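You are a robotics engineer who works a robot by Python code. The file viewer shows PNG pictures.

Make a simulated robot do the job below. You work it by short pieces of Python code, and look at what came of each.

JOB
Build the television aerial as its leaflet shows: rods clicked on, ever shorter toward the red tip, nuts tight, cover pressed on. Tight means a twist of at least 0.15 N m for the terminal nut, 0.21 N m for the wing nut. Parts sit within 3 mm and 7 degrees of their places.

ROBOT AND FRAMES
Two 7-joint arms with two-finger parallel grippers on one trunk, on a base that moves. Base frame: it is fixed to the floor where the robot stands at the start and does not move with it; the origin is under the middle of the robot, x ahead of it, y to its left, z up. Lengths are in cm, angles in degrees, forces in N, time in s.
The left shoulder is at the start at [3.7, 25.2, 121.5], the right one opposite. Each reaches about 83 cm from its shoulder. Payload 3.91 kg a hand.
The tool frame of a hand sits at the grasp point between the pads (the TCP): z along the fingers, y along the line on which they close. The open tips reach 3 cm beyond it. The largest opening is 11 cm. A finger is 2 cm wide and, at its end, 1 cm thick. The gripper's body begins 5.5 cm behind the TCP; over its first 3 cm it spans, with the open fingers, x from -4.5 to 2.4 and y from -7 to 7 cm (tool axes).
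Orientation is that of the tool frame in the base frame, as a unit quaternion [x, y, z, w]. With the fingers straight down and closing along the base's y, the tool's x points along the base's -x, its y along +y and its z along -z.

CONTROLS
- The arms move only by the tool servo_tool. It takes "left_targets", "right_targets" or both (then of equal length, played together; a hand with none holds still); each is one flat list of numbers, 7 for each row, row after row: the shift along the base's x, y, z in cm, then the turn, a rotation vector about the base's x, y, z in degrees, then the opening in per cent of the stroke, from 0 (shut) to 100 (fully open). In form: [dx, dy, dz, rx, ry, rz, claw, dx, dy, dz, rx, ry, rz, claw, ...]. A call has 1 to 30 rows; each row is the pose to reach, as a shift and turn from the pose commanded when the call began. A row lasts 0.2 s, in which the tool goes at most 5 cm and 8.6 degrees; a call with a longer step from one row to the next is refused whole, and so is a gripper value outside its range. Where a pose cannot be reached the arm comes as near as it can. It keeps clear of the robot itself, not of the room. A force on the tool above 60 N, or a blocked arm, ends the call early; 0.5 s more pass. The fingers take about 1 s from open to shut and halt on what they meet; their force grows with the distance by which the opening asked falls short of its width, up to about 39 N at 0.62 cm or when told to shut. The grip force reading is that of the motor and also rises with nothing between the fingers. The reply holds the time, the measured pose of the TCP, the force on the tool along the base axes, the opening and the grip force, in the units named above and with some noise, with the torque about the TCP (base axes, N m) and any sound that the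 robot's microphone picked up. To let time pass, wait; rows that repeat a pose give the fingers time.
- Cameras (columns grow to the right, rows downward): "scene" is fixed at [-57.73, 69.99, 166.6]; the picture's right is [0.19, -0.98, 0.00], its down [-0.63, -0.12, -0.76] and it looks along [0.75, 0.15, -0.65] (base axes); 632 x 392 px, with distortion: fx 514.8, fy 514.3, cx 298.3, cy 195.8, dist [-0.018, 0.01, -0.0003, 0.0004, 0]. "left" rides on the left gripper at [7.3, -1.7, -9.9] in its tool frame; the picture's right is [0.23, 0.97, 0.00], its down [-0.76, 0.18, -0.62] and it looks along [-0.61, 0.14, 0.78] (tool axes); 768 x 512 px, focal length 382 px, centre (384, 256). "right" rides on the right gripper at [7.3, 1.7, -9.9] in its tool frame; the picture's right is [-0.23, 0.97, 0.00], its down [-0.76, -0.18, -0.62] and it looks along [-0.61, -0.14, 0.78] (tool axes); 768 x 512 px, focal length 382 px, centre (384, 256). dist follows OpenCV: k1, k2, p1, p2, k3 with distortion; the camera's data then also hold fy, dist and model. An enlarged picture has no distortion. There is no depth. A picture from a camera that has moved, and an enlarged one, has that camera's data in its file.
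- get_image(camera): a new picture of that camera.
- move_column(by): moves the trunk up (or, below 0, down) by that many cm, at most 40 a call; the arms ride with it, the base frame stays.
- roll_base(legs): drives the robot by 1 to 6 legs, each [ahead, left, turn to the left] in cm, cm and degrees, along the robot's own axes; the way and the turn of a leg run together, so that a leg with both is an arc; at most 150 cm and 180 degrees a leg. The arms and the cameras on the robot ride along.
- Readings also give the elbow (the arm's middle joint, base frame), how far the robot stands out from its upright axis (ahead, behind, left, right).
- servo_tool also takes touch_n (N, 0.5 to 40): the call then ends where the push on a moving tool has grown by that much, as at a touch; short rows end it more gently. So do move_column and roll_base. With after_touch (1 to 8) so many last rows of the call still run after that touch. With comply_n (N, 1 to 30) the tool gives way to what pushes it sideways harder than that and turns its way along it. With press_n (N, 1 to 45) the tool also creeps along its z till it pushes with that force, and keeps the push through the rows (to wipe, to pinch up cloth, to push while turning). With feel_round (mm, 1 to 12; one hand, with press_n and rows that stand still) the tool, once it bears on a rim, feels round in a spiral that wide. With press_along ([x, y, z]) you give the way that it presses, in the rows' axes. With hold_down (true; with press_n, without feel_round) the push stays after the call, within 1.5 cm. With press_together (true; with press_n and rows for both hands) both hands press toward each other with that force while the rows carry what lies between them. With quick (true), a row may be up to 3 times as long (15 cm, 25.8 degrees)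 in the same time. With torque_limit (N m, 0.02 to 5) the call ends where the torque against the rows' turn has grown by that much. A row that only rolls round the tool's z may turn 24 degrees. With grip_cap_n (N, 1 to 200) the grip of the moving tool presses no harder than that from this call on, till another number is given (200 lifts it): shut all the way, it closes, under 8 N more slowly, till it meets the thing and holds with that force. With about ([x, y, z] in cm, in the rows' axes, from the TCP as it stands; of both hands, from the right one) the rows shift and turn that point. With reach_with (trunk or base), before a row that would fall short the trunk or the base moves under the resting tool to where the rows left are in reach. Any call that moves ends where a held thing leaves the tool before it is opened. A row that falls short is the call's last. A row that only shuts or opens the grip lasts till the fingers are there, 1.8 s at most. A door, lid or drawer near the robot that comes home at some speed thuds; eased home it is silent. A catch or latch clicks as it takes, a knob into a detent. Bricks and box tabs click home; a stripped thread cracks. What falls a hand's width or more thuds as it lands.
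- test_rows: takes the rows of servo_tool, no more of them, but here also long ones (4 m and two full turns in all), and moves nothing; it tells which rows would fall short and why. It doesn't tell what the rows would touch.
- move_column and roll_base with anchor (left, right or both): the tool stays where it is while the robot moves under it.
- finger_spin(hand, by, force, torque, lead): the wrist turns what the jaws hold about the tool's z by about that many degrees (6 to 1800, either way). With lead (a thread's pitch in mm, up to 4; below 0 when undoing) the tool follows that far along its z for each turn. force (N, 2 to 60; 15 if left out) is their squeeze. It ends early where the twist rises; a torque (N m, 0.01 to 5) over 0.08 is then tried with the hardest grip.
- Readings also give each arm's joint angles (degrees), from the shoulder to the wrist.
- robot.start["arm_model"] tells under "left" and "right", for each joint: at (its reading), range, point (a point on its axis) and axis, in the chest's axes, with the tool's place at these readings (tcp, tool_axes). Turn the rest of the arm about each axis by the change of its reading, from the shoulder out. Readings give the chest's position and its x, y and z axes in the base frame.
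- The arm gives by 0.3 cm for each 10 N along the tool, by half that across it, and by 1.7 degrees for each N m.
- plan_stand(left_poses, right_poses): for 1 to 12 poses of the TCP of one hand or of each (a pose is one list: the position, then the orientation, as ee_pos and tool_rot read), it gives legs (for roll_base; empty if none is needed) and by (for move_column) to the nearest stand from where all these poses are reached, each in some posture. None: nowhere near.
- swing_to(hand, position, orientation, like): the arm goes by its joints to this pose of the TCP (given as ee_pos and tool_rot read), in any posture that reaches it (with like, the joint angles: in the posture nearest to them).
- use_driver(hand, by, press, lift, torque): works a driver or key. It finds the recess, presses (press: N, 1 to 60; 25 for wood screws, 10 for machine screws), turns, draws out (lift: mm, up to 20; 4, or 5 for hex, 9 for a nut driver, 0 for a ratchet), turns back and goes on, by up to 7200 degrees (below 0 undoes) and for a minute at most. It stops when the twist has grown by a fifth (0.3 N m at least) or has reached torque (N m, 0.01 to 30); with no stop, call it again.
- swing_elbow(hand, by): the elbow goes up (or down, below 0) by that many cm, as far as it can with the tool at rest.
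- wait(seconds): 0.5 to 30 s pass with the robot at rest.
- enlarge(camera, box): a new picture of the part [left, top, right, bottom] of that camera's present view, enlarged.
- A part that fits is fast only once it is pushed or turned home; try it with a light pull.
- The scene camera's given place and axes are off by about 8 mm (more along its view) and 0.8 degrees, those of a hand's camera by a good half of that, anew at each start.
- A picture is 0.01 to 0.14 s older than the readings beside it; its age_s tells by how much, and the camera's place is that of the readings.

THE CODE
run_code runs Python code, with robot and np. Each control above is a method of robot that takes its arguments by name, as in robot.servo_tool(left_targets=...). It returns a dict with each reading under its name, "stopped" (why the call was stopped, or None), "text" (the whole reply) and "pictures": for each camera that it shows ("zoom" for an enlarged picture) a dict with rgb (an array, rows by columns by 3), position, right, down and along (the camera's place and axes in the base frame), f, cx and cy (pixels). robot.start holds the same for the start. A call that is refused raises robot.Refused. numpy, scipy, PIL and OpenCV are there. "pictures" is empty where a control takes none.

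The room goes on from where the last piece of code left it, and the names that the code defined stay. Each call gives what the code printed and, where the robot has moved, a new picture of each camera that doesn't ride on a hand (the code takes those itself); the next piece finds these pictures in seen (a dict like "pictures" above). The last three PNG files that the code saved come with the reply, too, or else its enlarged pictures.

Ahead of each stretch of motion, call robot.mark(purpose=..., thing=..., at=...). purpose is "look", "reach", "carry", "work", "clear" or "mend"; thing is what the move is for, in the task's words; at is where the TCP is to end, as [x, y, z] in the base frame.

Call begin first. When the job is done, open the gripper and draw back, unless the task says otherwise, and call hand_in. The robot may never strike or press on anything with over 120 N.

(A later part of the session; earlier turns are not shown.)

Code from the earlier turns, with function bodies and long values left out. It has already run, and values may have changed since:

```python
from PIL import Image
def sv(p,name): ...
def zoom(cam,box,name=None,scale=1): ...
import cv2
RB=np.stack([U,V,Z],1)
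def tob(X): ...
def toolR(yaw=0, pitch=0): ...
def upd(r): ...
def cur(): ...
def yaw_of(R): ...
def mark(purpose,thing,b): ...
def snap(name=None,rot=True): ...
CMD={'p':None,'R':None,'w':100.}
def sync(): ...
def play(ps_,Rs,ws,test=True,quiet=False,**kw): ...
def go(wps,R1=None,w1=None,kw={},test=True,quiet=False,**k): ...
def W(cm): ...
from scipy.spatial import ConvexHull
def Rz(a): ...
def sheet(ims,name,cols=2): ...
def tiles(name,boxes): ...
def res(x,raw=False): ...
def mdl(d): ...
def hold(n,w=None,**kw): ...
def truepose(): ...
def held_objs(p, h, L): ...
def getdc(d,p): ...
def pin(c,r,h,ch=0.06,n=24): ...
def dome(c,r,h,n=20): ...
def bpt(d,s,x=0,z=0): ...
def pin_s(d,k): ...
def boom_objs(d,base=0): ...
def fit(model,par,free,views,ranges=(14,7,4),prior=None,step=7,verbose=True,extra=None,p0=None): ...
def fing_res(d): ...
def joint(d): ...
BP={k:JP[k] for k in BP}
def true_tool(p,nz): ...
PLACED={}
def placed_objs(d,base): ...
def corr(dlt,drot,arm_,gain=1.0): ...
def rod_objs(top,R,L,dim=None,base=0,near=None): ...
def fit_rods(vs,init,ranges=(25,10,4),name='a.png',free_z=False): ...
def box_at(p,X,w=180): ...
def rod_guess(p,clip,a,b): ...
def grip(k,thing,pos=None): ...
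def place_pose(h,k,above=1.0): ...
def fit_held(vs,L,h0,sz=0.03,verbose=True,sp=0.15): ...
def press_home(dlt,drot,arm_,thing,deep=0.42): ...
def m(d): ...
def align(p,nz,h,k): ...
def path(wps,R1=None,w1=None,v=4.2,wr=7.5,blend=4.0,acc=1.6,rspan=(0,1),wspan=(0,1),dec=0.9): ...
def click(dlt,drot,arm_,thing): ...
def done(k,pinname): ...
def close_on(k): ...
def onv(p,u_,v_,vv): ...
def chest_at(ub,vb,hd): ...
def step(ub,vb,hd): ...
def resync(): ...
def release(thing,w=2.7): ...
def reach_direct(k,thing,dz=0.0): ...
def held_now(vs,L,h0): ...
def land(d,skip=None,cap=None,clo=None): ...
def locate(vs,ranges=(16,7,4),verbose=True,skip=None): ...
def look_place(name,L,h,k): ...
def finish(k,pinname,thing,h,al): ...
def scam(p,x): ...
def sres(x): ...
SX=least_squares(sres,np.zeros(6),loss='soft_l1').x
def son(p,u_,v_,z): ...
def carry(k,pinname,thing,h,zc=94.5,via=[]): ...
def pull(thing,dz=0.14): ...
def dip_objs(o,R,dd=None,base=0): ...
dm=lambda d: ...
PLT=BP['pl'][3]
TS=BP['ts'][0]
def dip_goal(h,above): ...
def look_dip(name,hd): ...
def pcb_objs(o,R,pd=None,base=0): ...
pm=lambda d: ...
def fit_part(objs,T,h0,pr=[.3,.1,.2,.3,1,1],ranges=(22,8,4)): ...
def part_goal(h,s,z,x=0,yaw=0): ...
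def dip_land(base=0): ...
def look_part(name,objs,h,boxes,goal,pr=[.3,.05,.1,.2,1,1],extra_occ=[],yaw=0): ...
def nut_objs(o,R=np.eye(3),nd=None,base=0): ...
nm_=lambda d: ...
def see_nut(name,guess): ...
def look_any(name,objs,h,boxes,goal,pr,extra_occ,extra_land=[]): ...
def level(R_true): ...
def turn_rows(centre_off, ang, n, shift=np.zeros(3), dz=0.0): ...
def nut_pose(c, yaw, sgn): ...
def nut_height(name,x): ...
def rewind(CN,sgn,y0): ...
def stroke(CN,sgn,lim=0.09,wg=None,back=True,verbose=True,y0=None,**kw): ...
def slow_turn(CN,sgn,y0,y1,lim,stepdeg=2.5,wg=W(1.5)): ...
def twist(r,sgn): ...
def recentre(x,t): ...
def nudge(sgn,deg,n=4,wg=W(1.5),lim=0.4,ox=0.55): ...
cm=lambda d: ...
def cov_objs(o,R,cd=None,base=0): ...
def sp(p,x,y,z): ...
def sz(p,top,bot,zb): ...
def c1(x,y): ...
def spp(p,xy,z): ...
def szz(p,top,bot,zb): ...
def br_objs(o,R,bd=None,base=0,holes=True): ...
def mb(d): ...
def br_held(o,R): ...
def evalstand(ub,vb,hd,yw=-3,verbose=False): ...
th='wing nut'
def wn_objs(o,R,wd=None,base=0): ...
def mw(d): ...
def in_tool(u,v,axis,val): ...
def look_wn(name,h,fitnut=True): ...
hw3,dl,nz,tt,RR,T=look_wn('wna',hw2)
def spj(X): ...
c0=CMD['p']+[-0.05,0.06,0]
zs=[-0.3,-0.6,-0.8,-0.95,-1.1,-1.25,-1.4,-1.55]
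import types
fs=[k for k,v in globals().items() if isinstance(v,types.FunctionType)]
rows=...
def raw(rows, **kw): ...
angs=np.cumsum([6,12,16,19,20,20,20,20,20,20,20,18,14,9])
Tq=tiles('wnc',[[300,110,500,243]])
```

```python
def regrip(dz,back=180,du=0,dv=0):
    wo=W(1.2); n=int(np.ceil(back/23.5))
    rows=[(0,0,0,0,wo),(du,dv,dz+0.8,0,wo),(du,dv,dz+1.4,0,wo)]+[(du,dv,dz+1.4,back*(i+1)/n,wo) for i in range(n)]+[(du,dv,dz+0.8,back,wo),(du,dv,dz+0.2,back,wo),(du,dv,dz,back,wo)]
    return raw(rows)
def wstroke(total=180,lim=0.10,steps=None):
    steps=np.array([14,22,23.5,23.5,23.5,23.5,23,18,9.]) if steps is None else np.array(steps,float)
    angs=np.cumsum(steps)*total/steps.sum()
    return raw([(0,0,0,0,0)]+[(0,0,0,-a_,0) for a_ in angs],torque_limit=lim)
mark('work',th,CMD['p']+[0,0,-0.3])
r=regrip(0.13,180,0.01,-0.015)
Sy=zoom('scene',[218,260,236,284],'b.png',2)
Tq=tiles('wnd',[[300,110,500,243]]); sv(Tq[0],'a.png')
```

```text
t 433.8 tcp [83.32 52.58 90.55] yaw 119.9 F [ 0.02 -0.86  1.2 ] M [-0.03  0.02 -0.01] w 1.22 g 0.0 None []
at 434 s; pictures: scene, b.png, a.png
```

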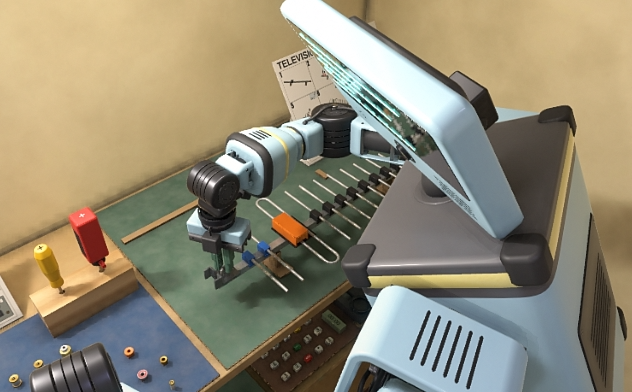

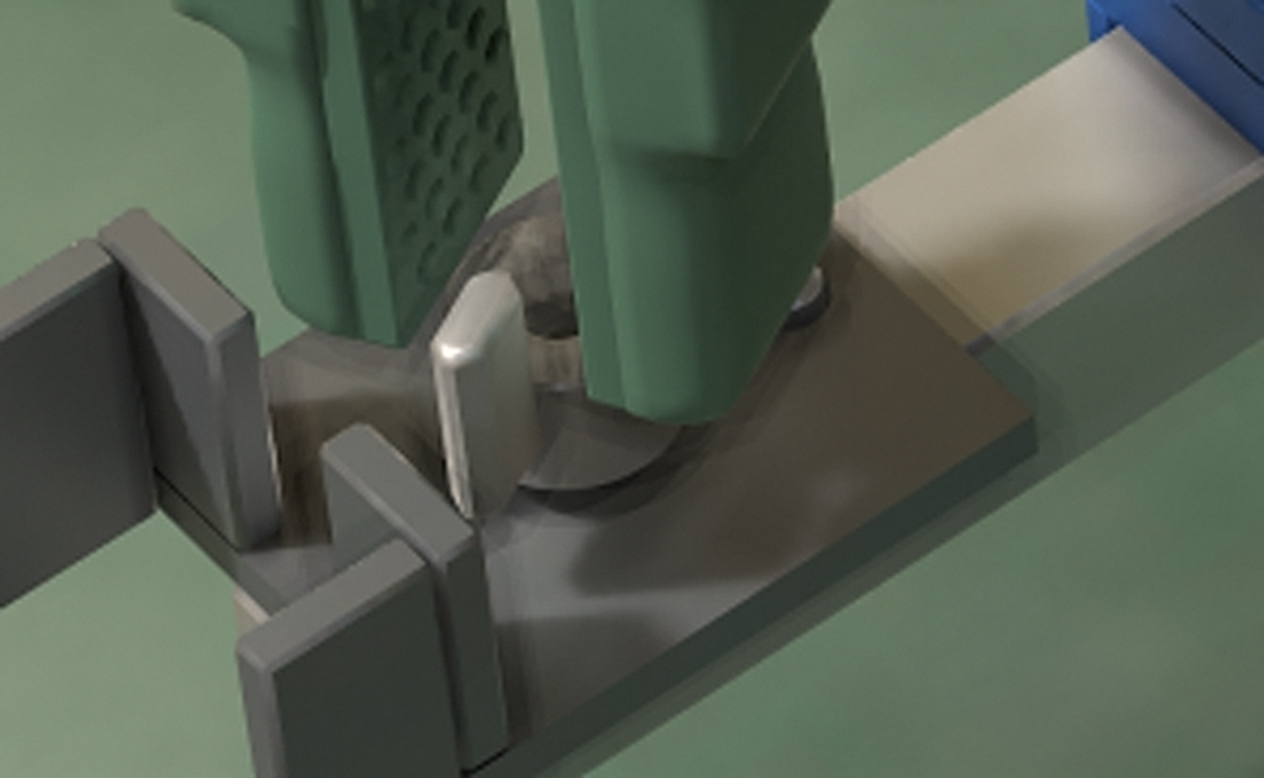

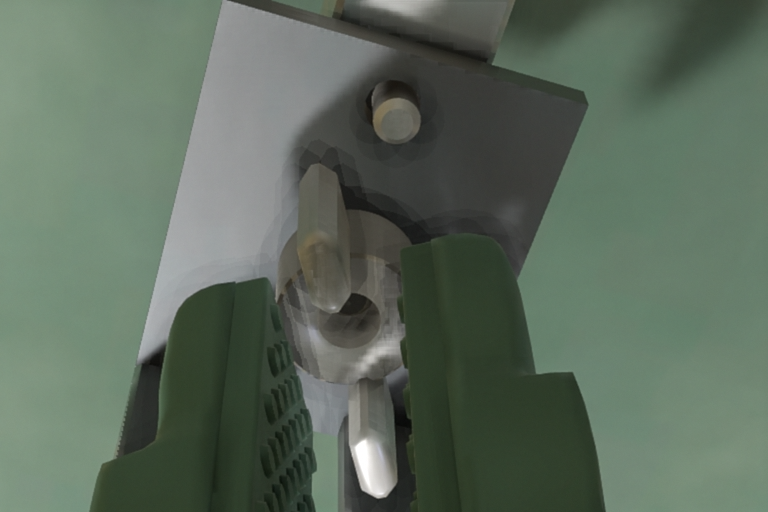

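```python
ims=[]
for i in range(4):
    r=wstroke()
    Sy=zoom('scene',[218,260,236,284]); ims.append(np.asarray(Sy['rgb']).astype(np.uint8))
    if r['stopped']: break
    if i<3:
        r=regrip(-0.05)
        if r['stopped']: break
sheet(ims,'a.png')
Sy=zoom('scene',[218,260,236,284],'b.png',2)
```

```text
t 436.2 tcp [83.48 52.45 90.41] yaw -60.1 F [ 1.88 -1.84  0.3 ] M [-0.02 -0.02  0.02] w 0.28 g 39.0 None []
t 439.6 tcp [83.53 52.44 90.52] yaw 119.9 F [-0.24 -0.18 -0.8 ] M [-0.01 -0.01  0.03] w 1.21 g 0.0 None []
t 442.9 tcp [83.5  52.43 90.47] yaw -59.8 F [ 0.4  0.8 -1.3] M [-0.01 -0.02  0.  ] w 0.33 g 38.8 None []
t 446.7 tcp [83.36 52.41 90.39] yaw 120.0 F [0.52 0.14 0.2 ] M [-0.04  0.02 -0.02] w 1.23 g 0.1 None []
t 449.3 tcp [83.47 52.32 90.24] yaw -60.1 F [ 0.92 -1.56 -0.2 ] M [-0.06  0.04  0.04] w 0.29 g 39.0 None []
t 452.5 tcp [83.38 52.62 90.33] yaw 120.2 F [-0.42  1.06 -0.9 ] M [0.   0.01 0.01] w 1.2 g 0.1 None []
t 455.2 tcp [83.35 52.5  90.33] yaw -60.1 F [ 1.6 -2.8 -0.2] M [ 0.02 -0.01  0.  ] w 0.29 g 39.0 None []
at 455 s; pictures: scene, a.png, b.png
```

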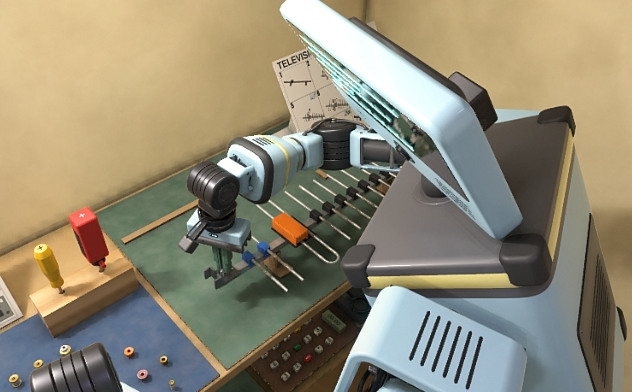

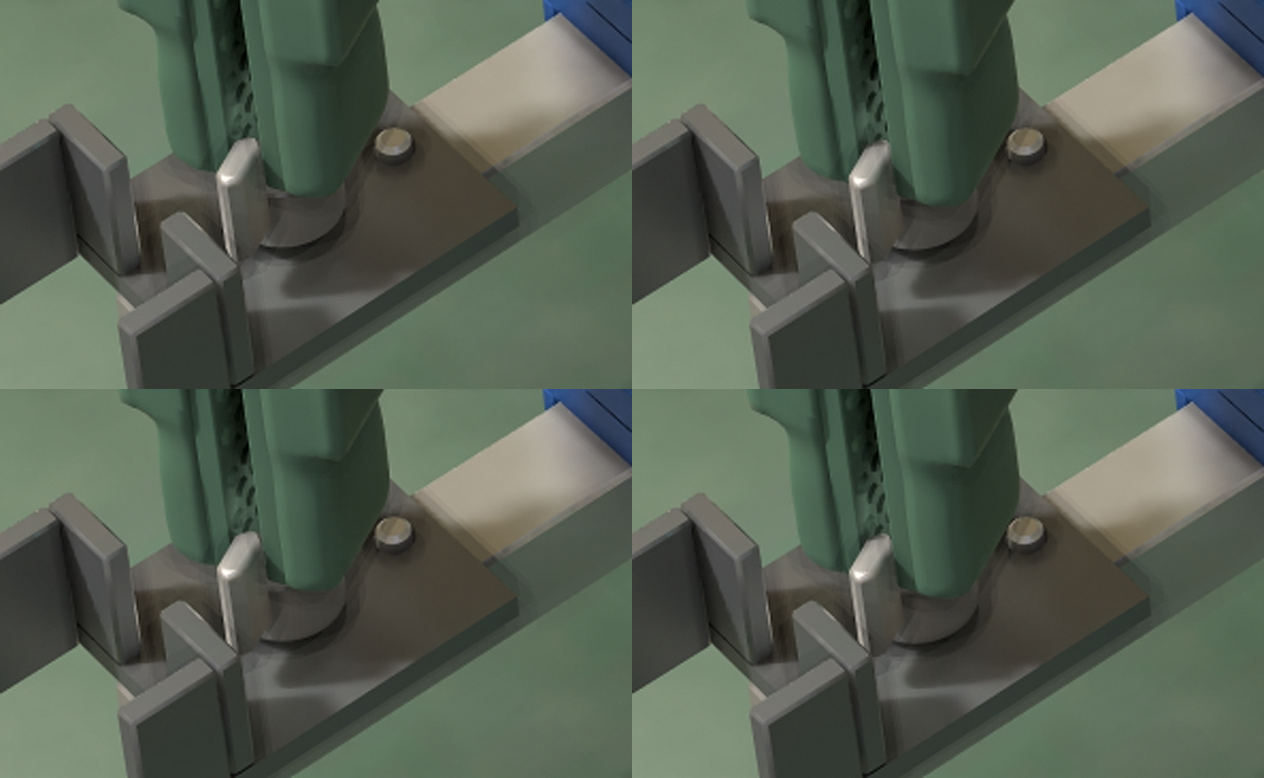

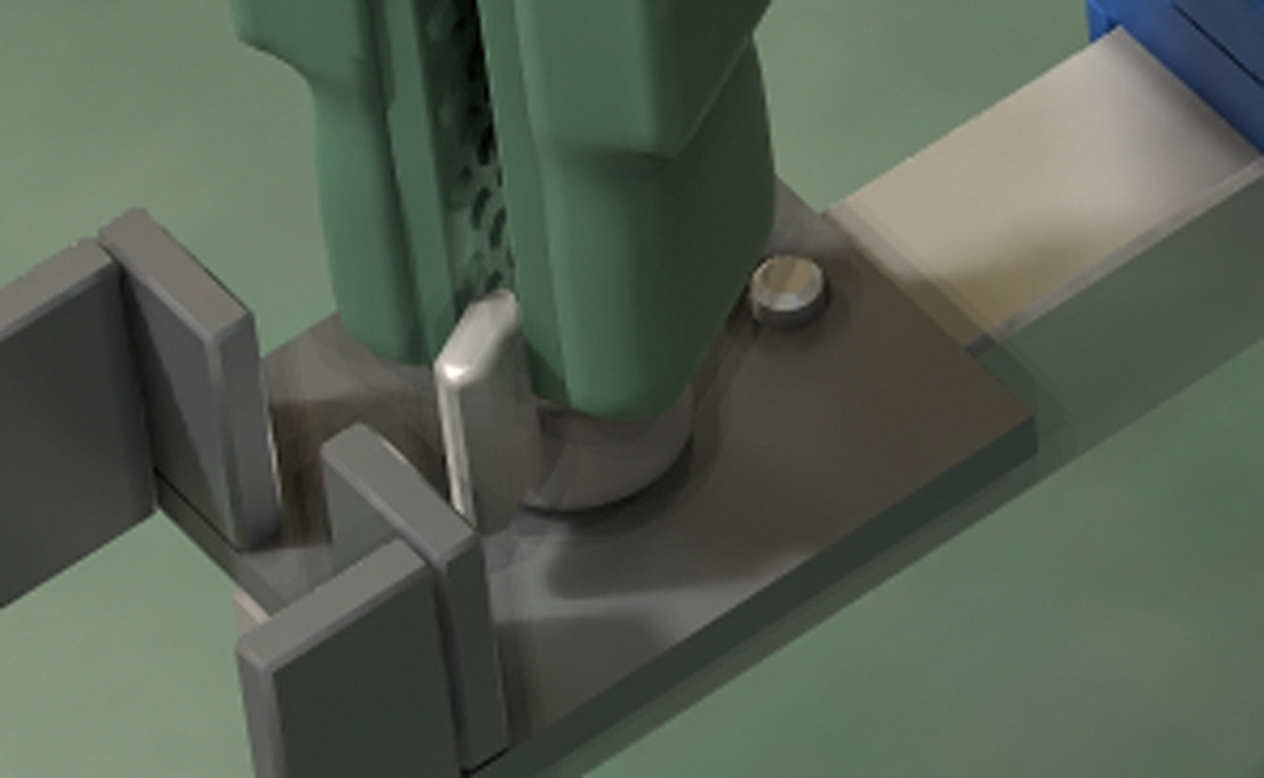

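```python
ims=[]
for i in range(3):
    r=regrip(-0.05)
    if r['stopped']: break
    r=wstroke(lim=0.10,steps=[10]+[15]*11+[8] if i==0 else [8]+[10]*17+[5])
    Sy=zoom('scene',[218,260,236,284]); ims.append(np.asarray(Sy['rgb']).astype(np.uint8))
    if r['stopped']: break
sheet(ims,'a.png')
Sy=zoom('scene',[218,260,236,284],'b.png',2)
```

```text
t 458.5 tcp [83.41 52.48 90.17] yaw 120.1 F [-0.3 -0.1  0.8] M [-0.03  0.02  0.01] w 1.21 g 0.0 None []
t 461.7 tcp [83.42 52.41 90.24] yaw -60.1 F [ 2.17 -3.38  0.7 ] M [ 0.06 -0.01  0.02] w 0.32 g 39.1 None []
t 464.8 tcp [83.29 52.55 90.32] yaw 119.9 F [-0.04 -0.28  0.1 ] M [-0.01  0.    0.  ] w 1.21 g 0.2 None []
t 469.4 tcp [83.49 52.35 90.17] yaw -60.3 F [ 1.98 -2.14  0.1 ] M [0.04 0.   0.02] w 0.29 g 38.7 None []
t 472.8 tcp [83.32 52.6  90.19] yaw 120.0 F [ 0.56  0.42 -0.4 ] M [ 0.01 -0.01  0.02] w 1.22 g 0.0 None []
t 476.6 tcp [83.56 52.43 90.2 ] yaw -9.6 F [ 0.44 -0.42 -0.8 ] M [ 0.04  0.   -0.11] w 0.28 g 39.0 stopped in row 16 (right hand): the torque grew by the amount asked; the commanded pose is now the measured one []
at 477 s; pictures: scene, a.png, b.png
```

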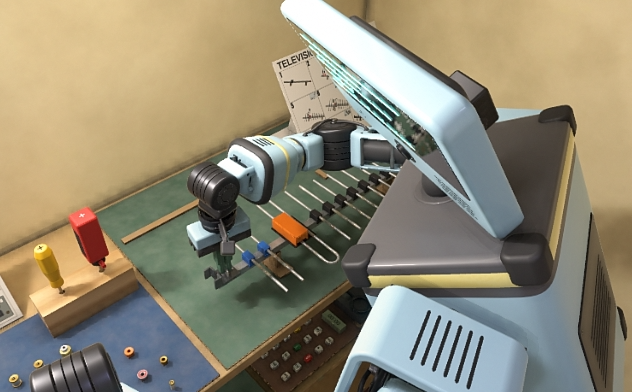

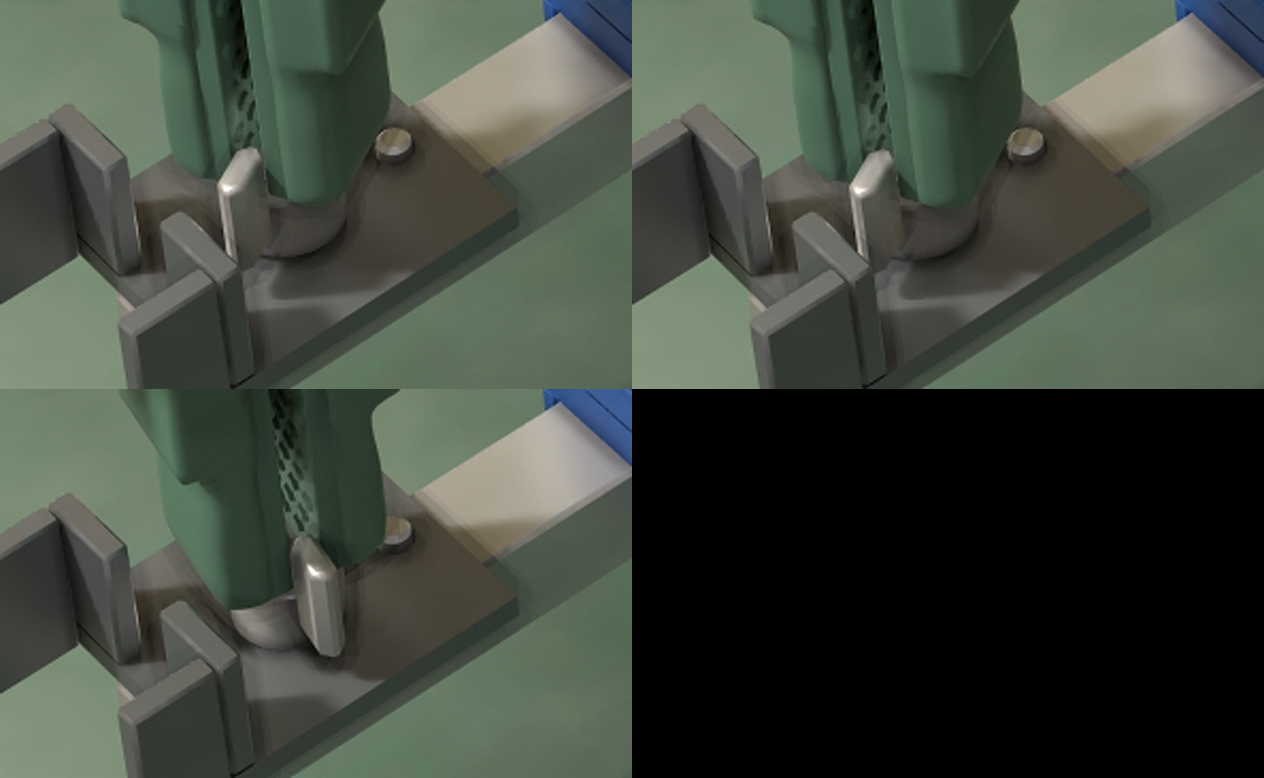

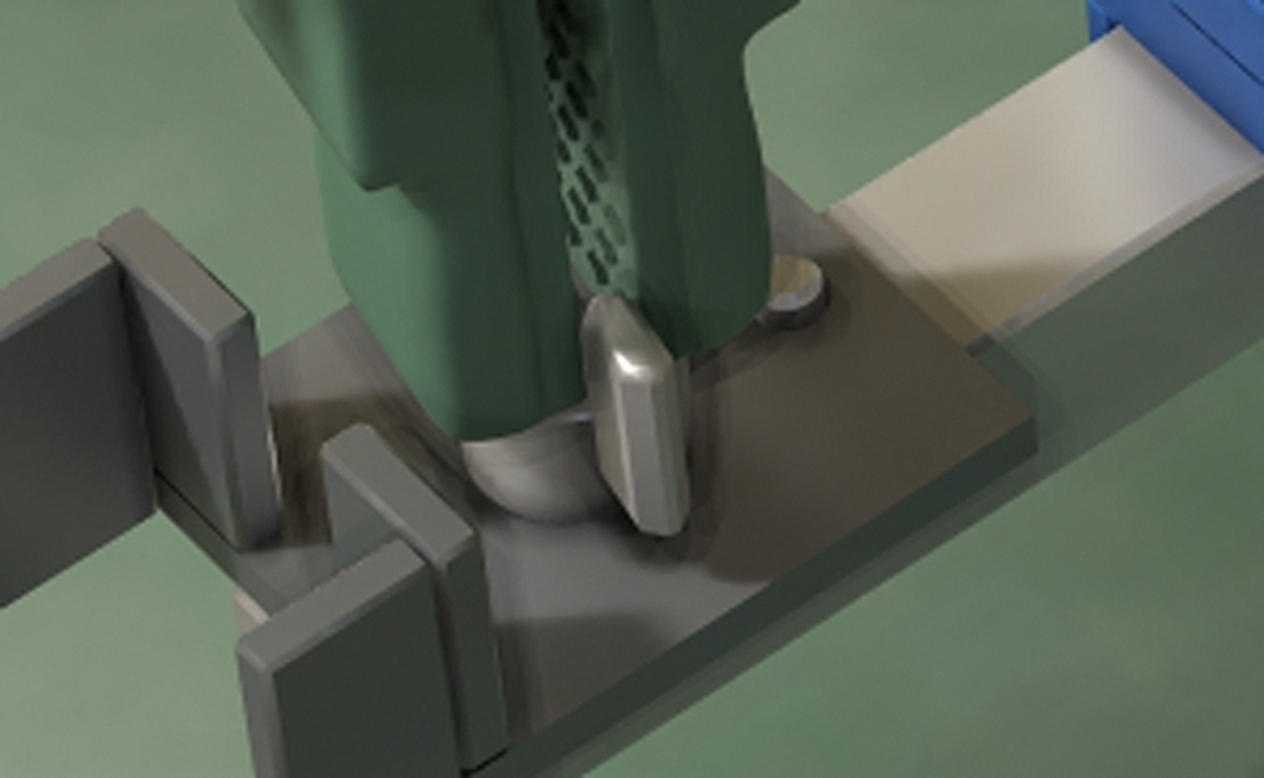

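```python
def wnudge(deg,n,lim):
    r=raw([(0,0,0,-deg*(i+1)/n,0) for i in range(n)]+[(0,0,0,-deg,0)]*2,torque_limit=lim)
    ms=[tob(r['right_moment'])[2]]
    return r,ms[0]
r,tw_=wnudge(10,5,0.45)
```

```text
t 478.5 tcp [83.55 52.43 90.2 ] yaw -19.1 F [ 0.02 -0.86 -0.8 ] M [-0.01  0.    0.14] w 0.28 g 38.8 None ['left_mean force: [-0.15, 0.15, 0.31]', 'right_mean force: [-0.18, 0.21, 0.05]']
at 479 s; pictures: scene
```

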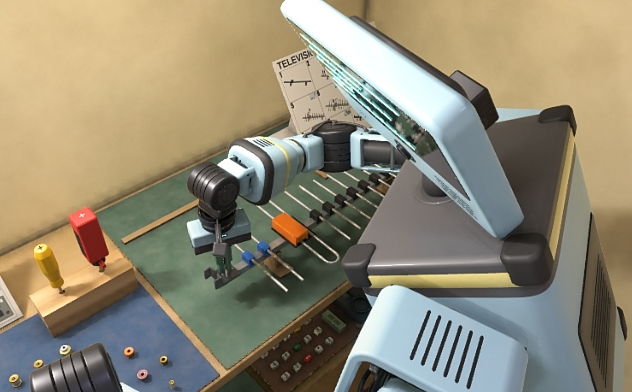

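```python
r,tw_=wnudge(18,8,0.24)
```

```text
t 481.3 tcp [83.55 52.41 90.2 ] yaw -29.6 F [-0.2  1.1 -0.2] M [0.01 0.01 0.04] w 0.28 g 39.1 stopped in row 6 (right hand): the torque grew by the amount asked; the commanded pose is now the measured one []
at 481 s; pictures: scene
```

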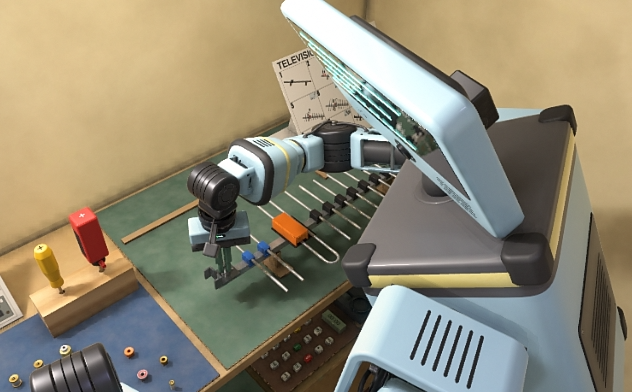

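```python
A=zoom('scene',[218,260,236,284])
r,tw_=wnudge(4,4,0.45)
B=zoom('scene',[218,260,236,284])
sheet([np.asarray(q['rgb']).astype(np.uint8) for q in (A,B)],'a.png')
```

```text
t 483.8 tcp [83.54 52.41 90.2 ] yaw -33.1 F [-0.5 -0.   0.5] M [0.02 0.05 0.22] w 0.28 g 38.8 None ['left_mean force: [0.1, -0.28, 0.15]', 'right_mean force: [0.0, 0.63, 0.14]']
at 484 s; pictures: scene, a.png
```

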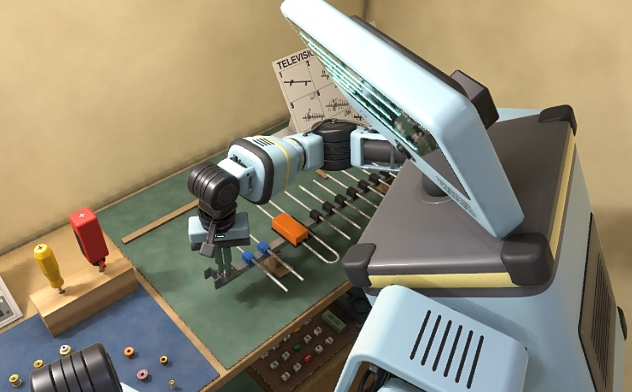

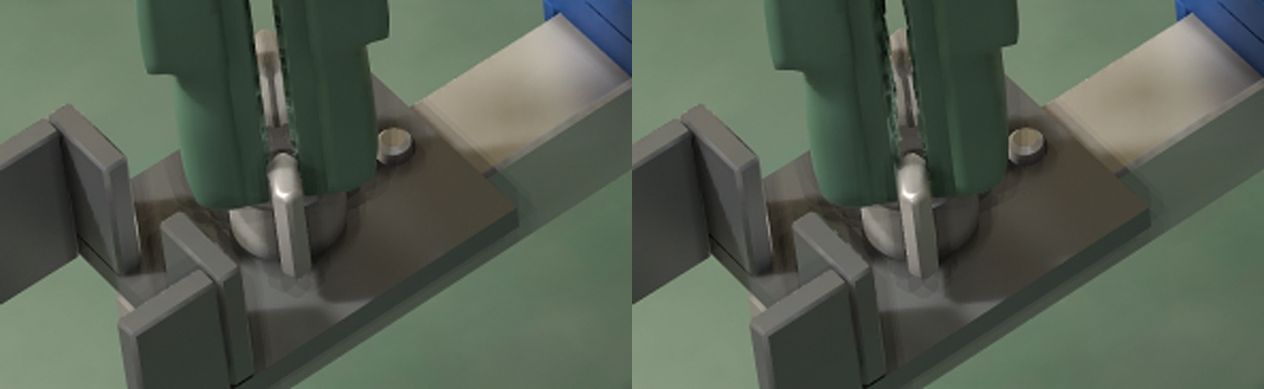

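```python
r,tw_=wnudge(14,10,0.33)
B=zoom('scene',[218,260,236,284],'a.png',2)
```

```text
t 488.4 tcp [83.52 52.39 90.2 ] yaw -44.2 F [0.66 0.12 0.8 ] M [-0.03 -0.06  0.22] w 0.28 g 39.4 stopped in row 9 (right hand): the torque grew by the amount asked; the commanded pose is now the measured one []
at 488 s; pictures: scene, a.png
```

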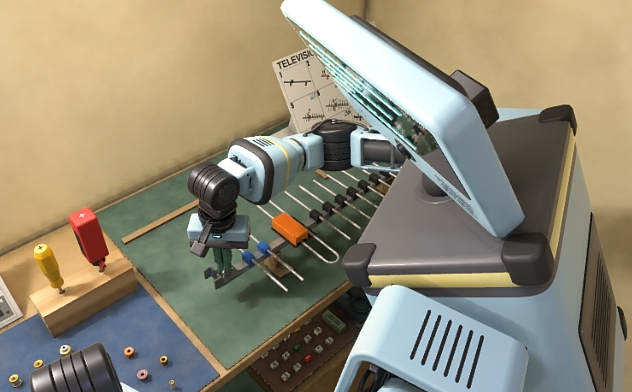

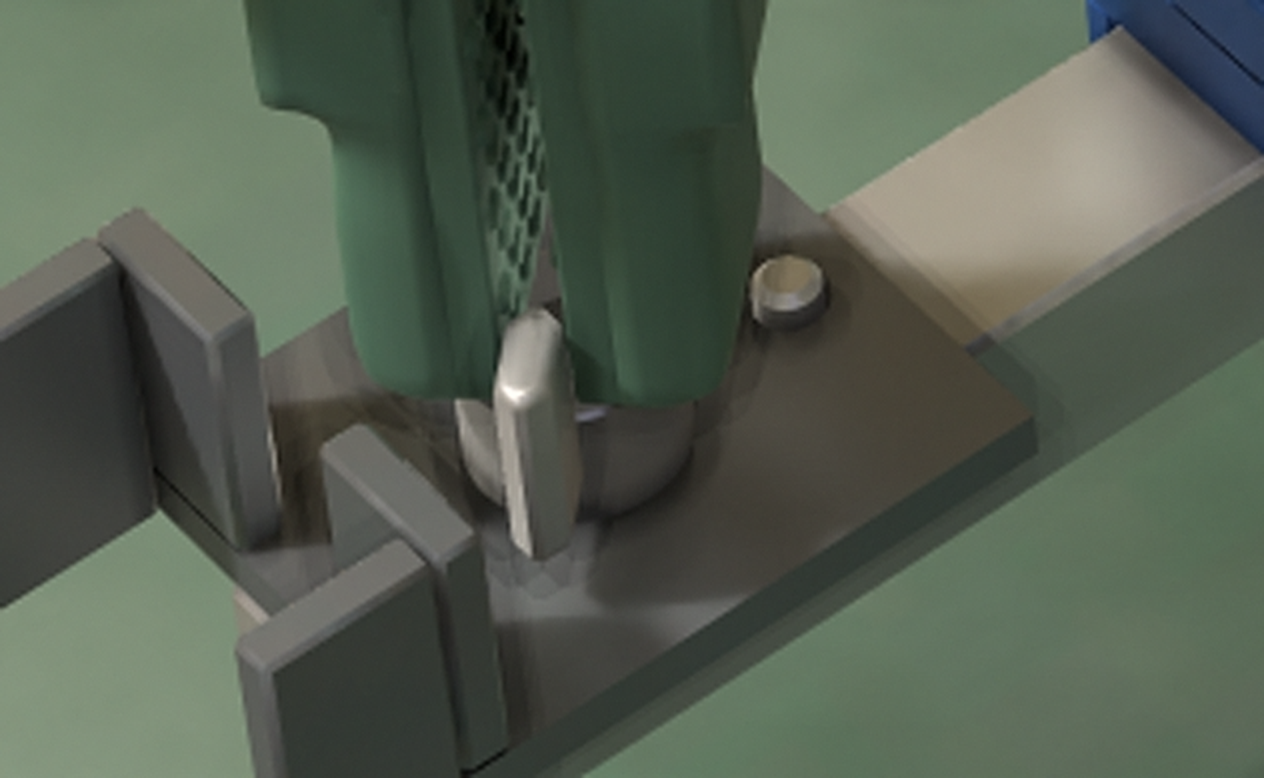

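```python
r,tw_=wnudge(2.5,2,0.5)
```

```text
t 490.1 tcp [83.52 52.39 90.2 ] yaw -45.8 F [0.1 0.2 1.4] M [-0.19 -0.28  0.48] w 0.34 g 39.3 None ['left_mean force: [0.09, -0.16, -0.01]', 'right_mean force: [0.06, 0.52, -0.13]']
at 490 s; pictures: scene
```

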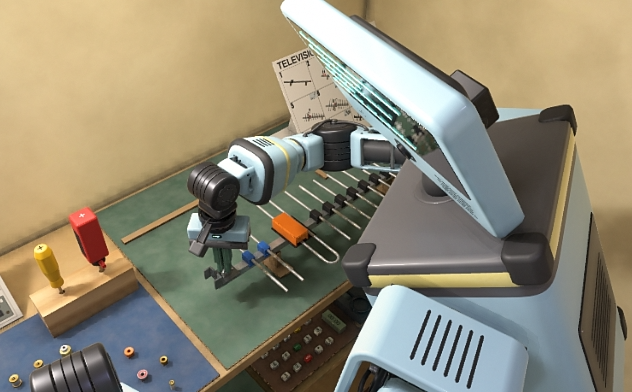

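```python
endp=np.array([77,53,104.])
mark('clear',th,endp)
r=hold(1,W(1.4),quiet=True)
p0=CMD['p'].copy()
r=go([p0+[0,0,6],endp],toolR(-10),100,blend=3.0,v=3.5,rspan=(0.3,1),wspan=(0.3,0.95))
PF1=snap('a.png')
Sy=zoom('scene',[200,250,260,295],'b.png',2)
Sz=zoom('scene',[195,135,425,305],'c.png',2)
```

```text
t 493.1 tcp [ 76.9   53.09 103.99] yaw -11.19 zax [0.0055, 0.0013, -1.0] F [ 0.26 -0.68  0.2 ] M [-0.01  0.03  0.01] w 10.98 g 0.1 stop None
   q [ 129    3  -79   87   98 -101  119] elb [ 83.  24. 116.] base [37.12 31.3 ] hd 21.3
    ["right joints allow a turn about the tool's z of: [50.0, -290.0]"]
at 493 s; pictures: scene, a.png, b.png, c.png
```

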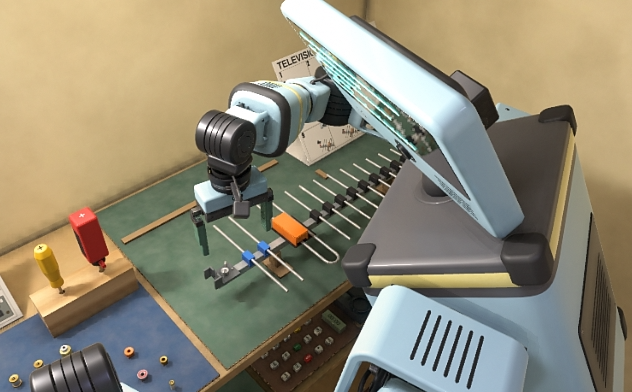

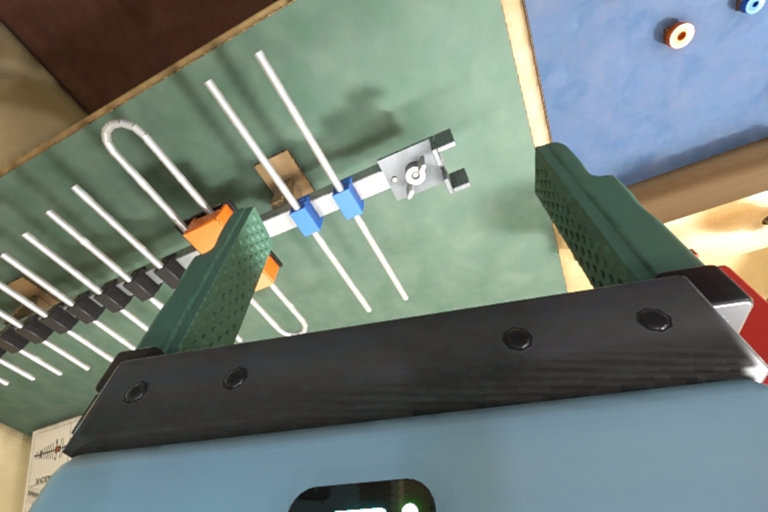

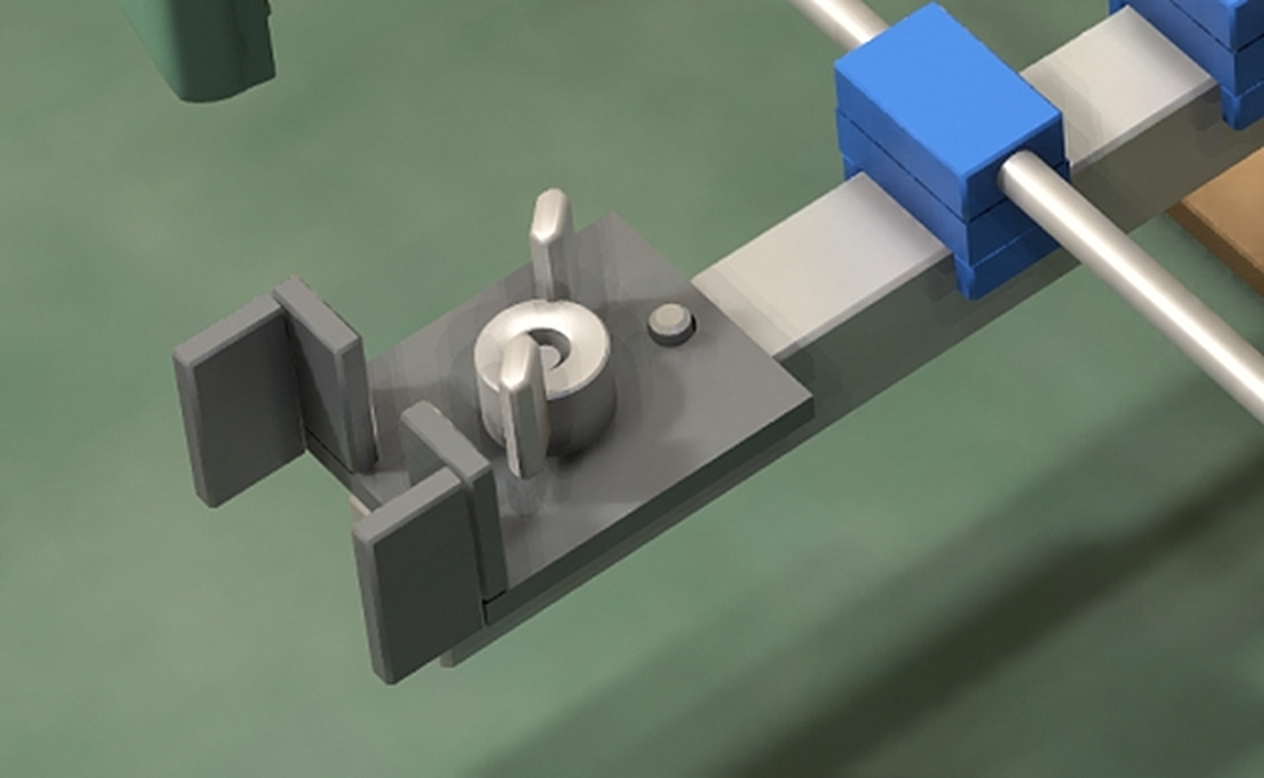

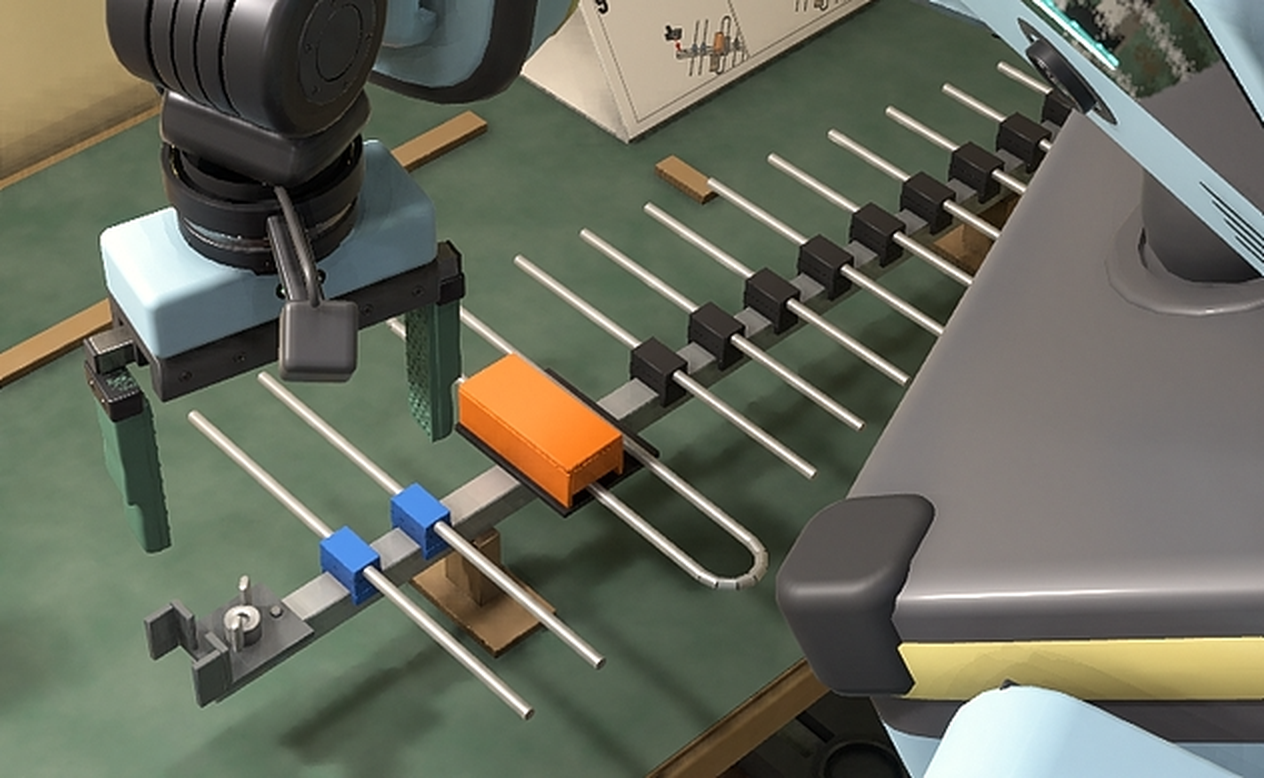

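```python
Sy=zoom('scene',[262,145,412,265])
c,Rc=scam(Sy,SX)
im=np.asarray(Image.fromarray(np.asarray(Sy['rgb']).astype(np.uint8)).resize((Sy['rgb'].shape[1]*2,Sy['rgb'].shape[0]*2),Image.LANCZOS)).copy()
obs=land(BP); n0=len(boom_objs(BP))+1
for ob in obs[n0:]+cov_objs(bpt(BP,TS,0,PLT),Rz(BP['o'][3])):
    uv=spj(ob['V'])*2-0.5; h=uv[ConvexHull(uv).vertices]; cv2.polylines(im,[np.round(h*16).astype(np.int32)],True,(255,0,255),1,cv2.LINE_AA,4)
Image.fromarray(im).save('a.png')
now=robot.get_image(camera='scene')['pictures']['scene']; st0=robot.start['pictures']['scene']
sheet([np.asarray(q['rgb']).astype(np.uint8) for q in (st0,now)],'b.png')
zoom('right',[0,170,300,400],'c.png',1.5)
print({k:(round(float(v[0]),2)) for k,v in PLACED.items()})
```

```text
{'b1': 25.0, 'b2': 25.0, 'p1': 21.6, 'p2': 20.2, 'p3': 18.8, 'p4': 17.4, 'p5': 16.0, 'p6': 14.6, 'p7': 13.2, 'p8': 11.8, 'p9': 10.4, 'p10': 9.0}
at 493 s; pictures: a.png, b.png, c.png
```

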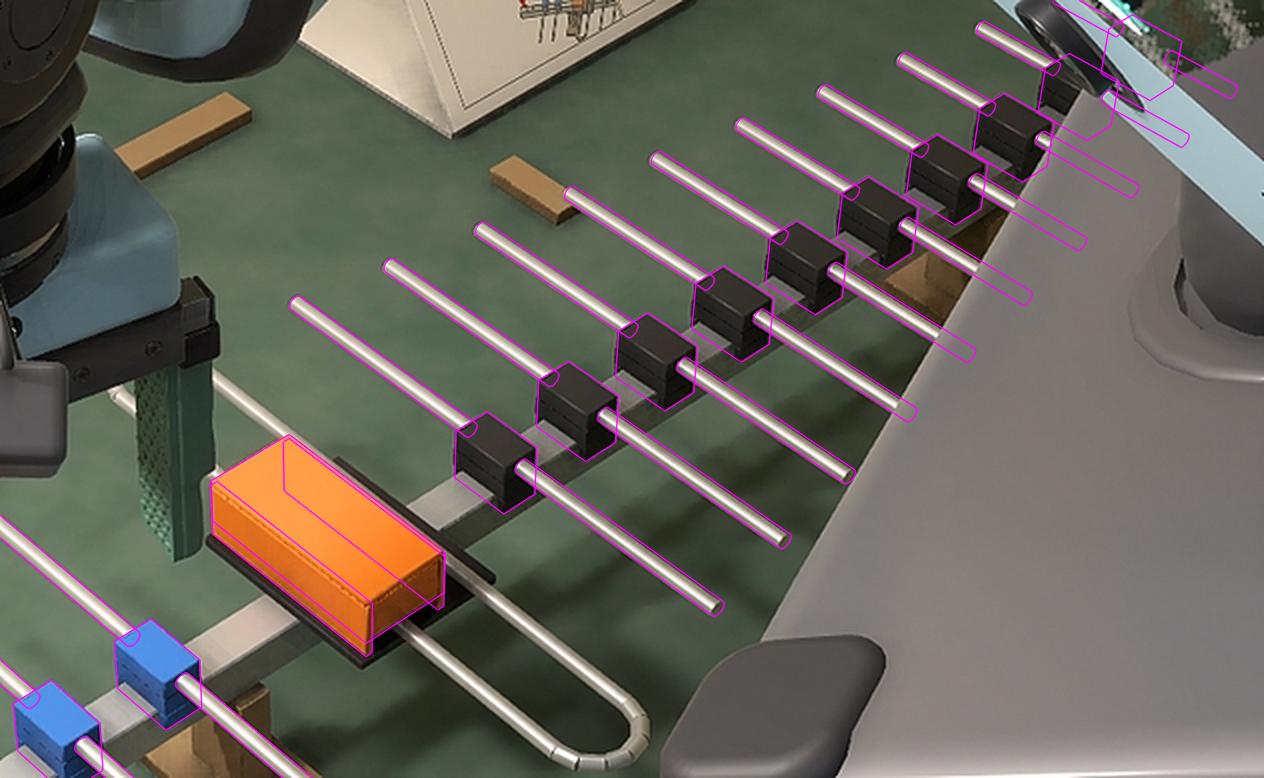

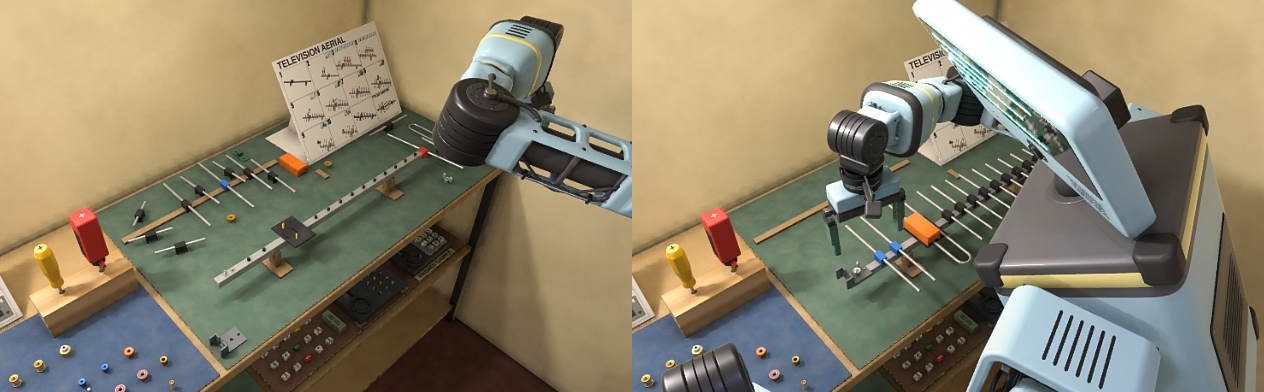

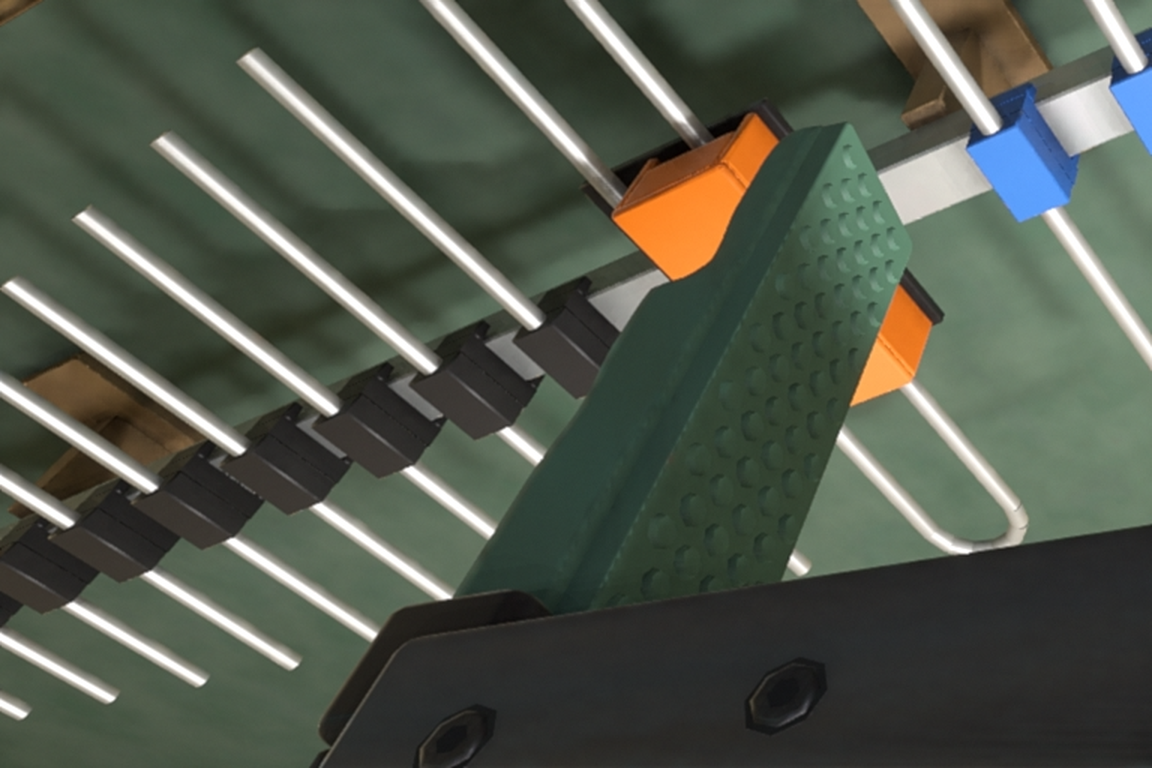

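Request:
hand_in()

```text
Handed in.
```

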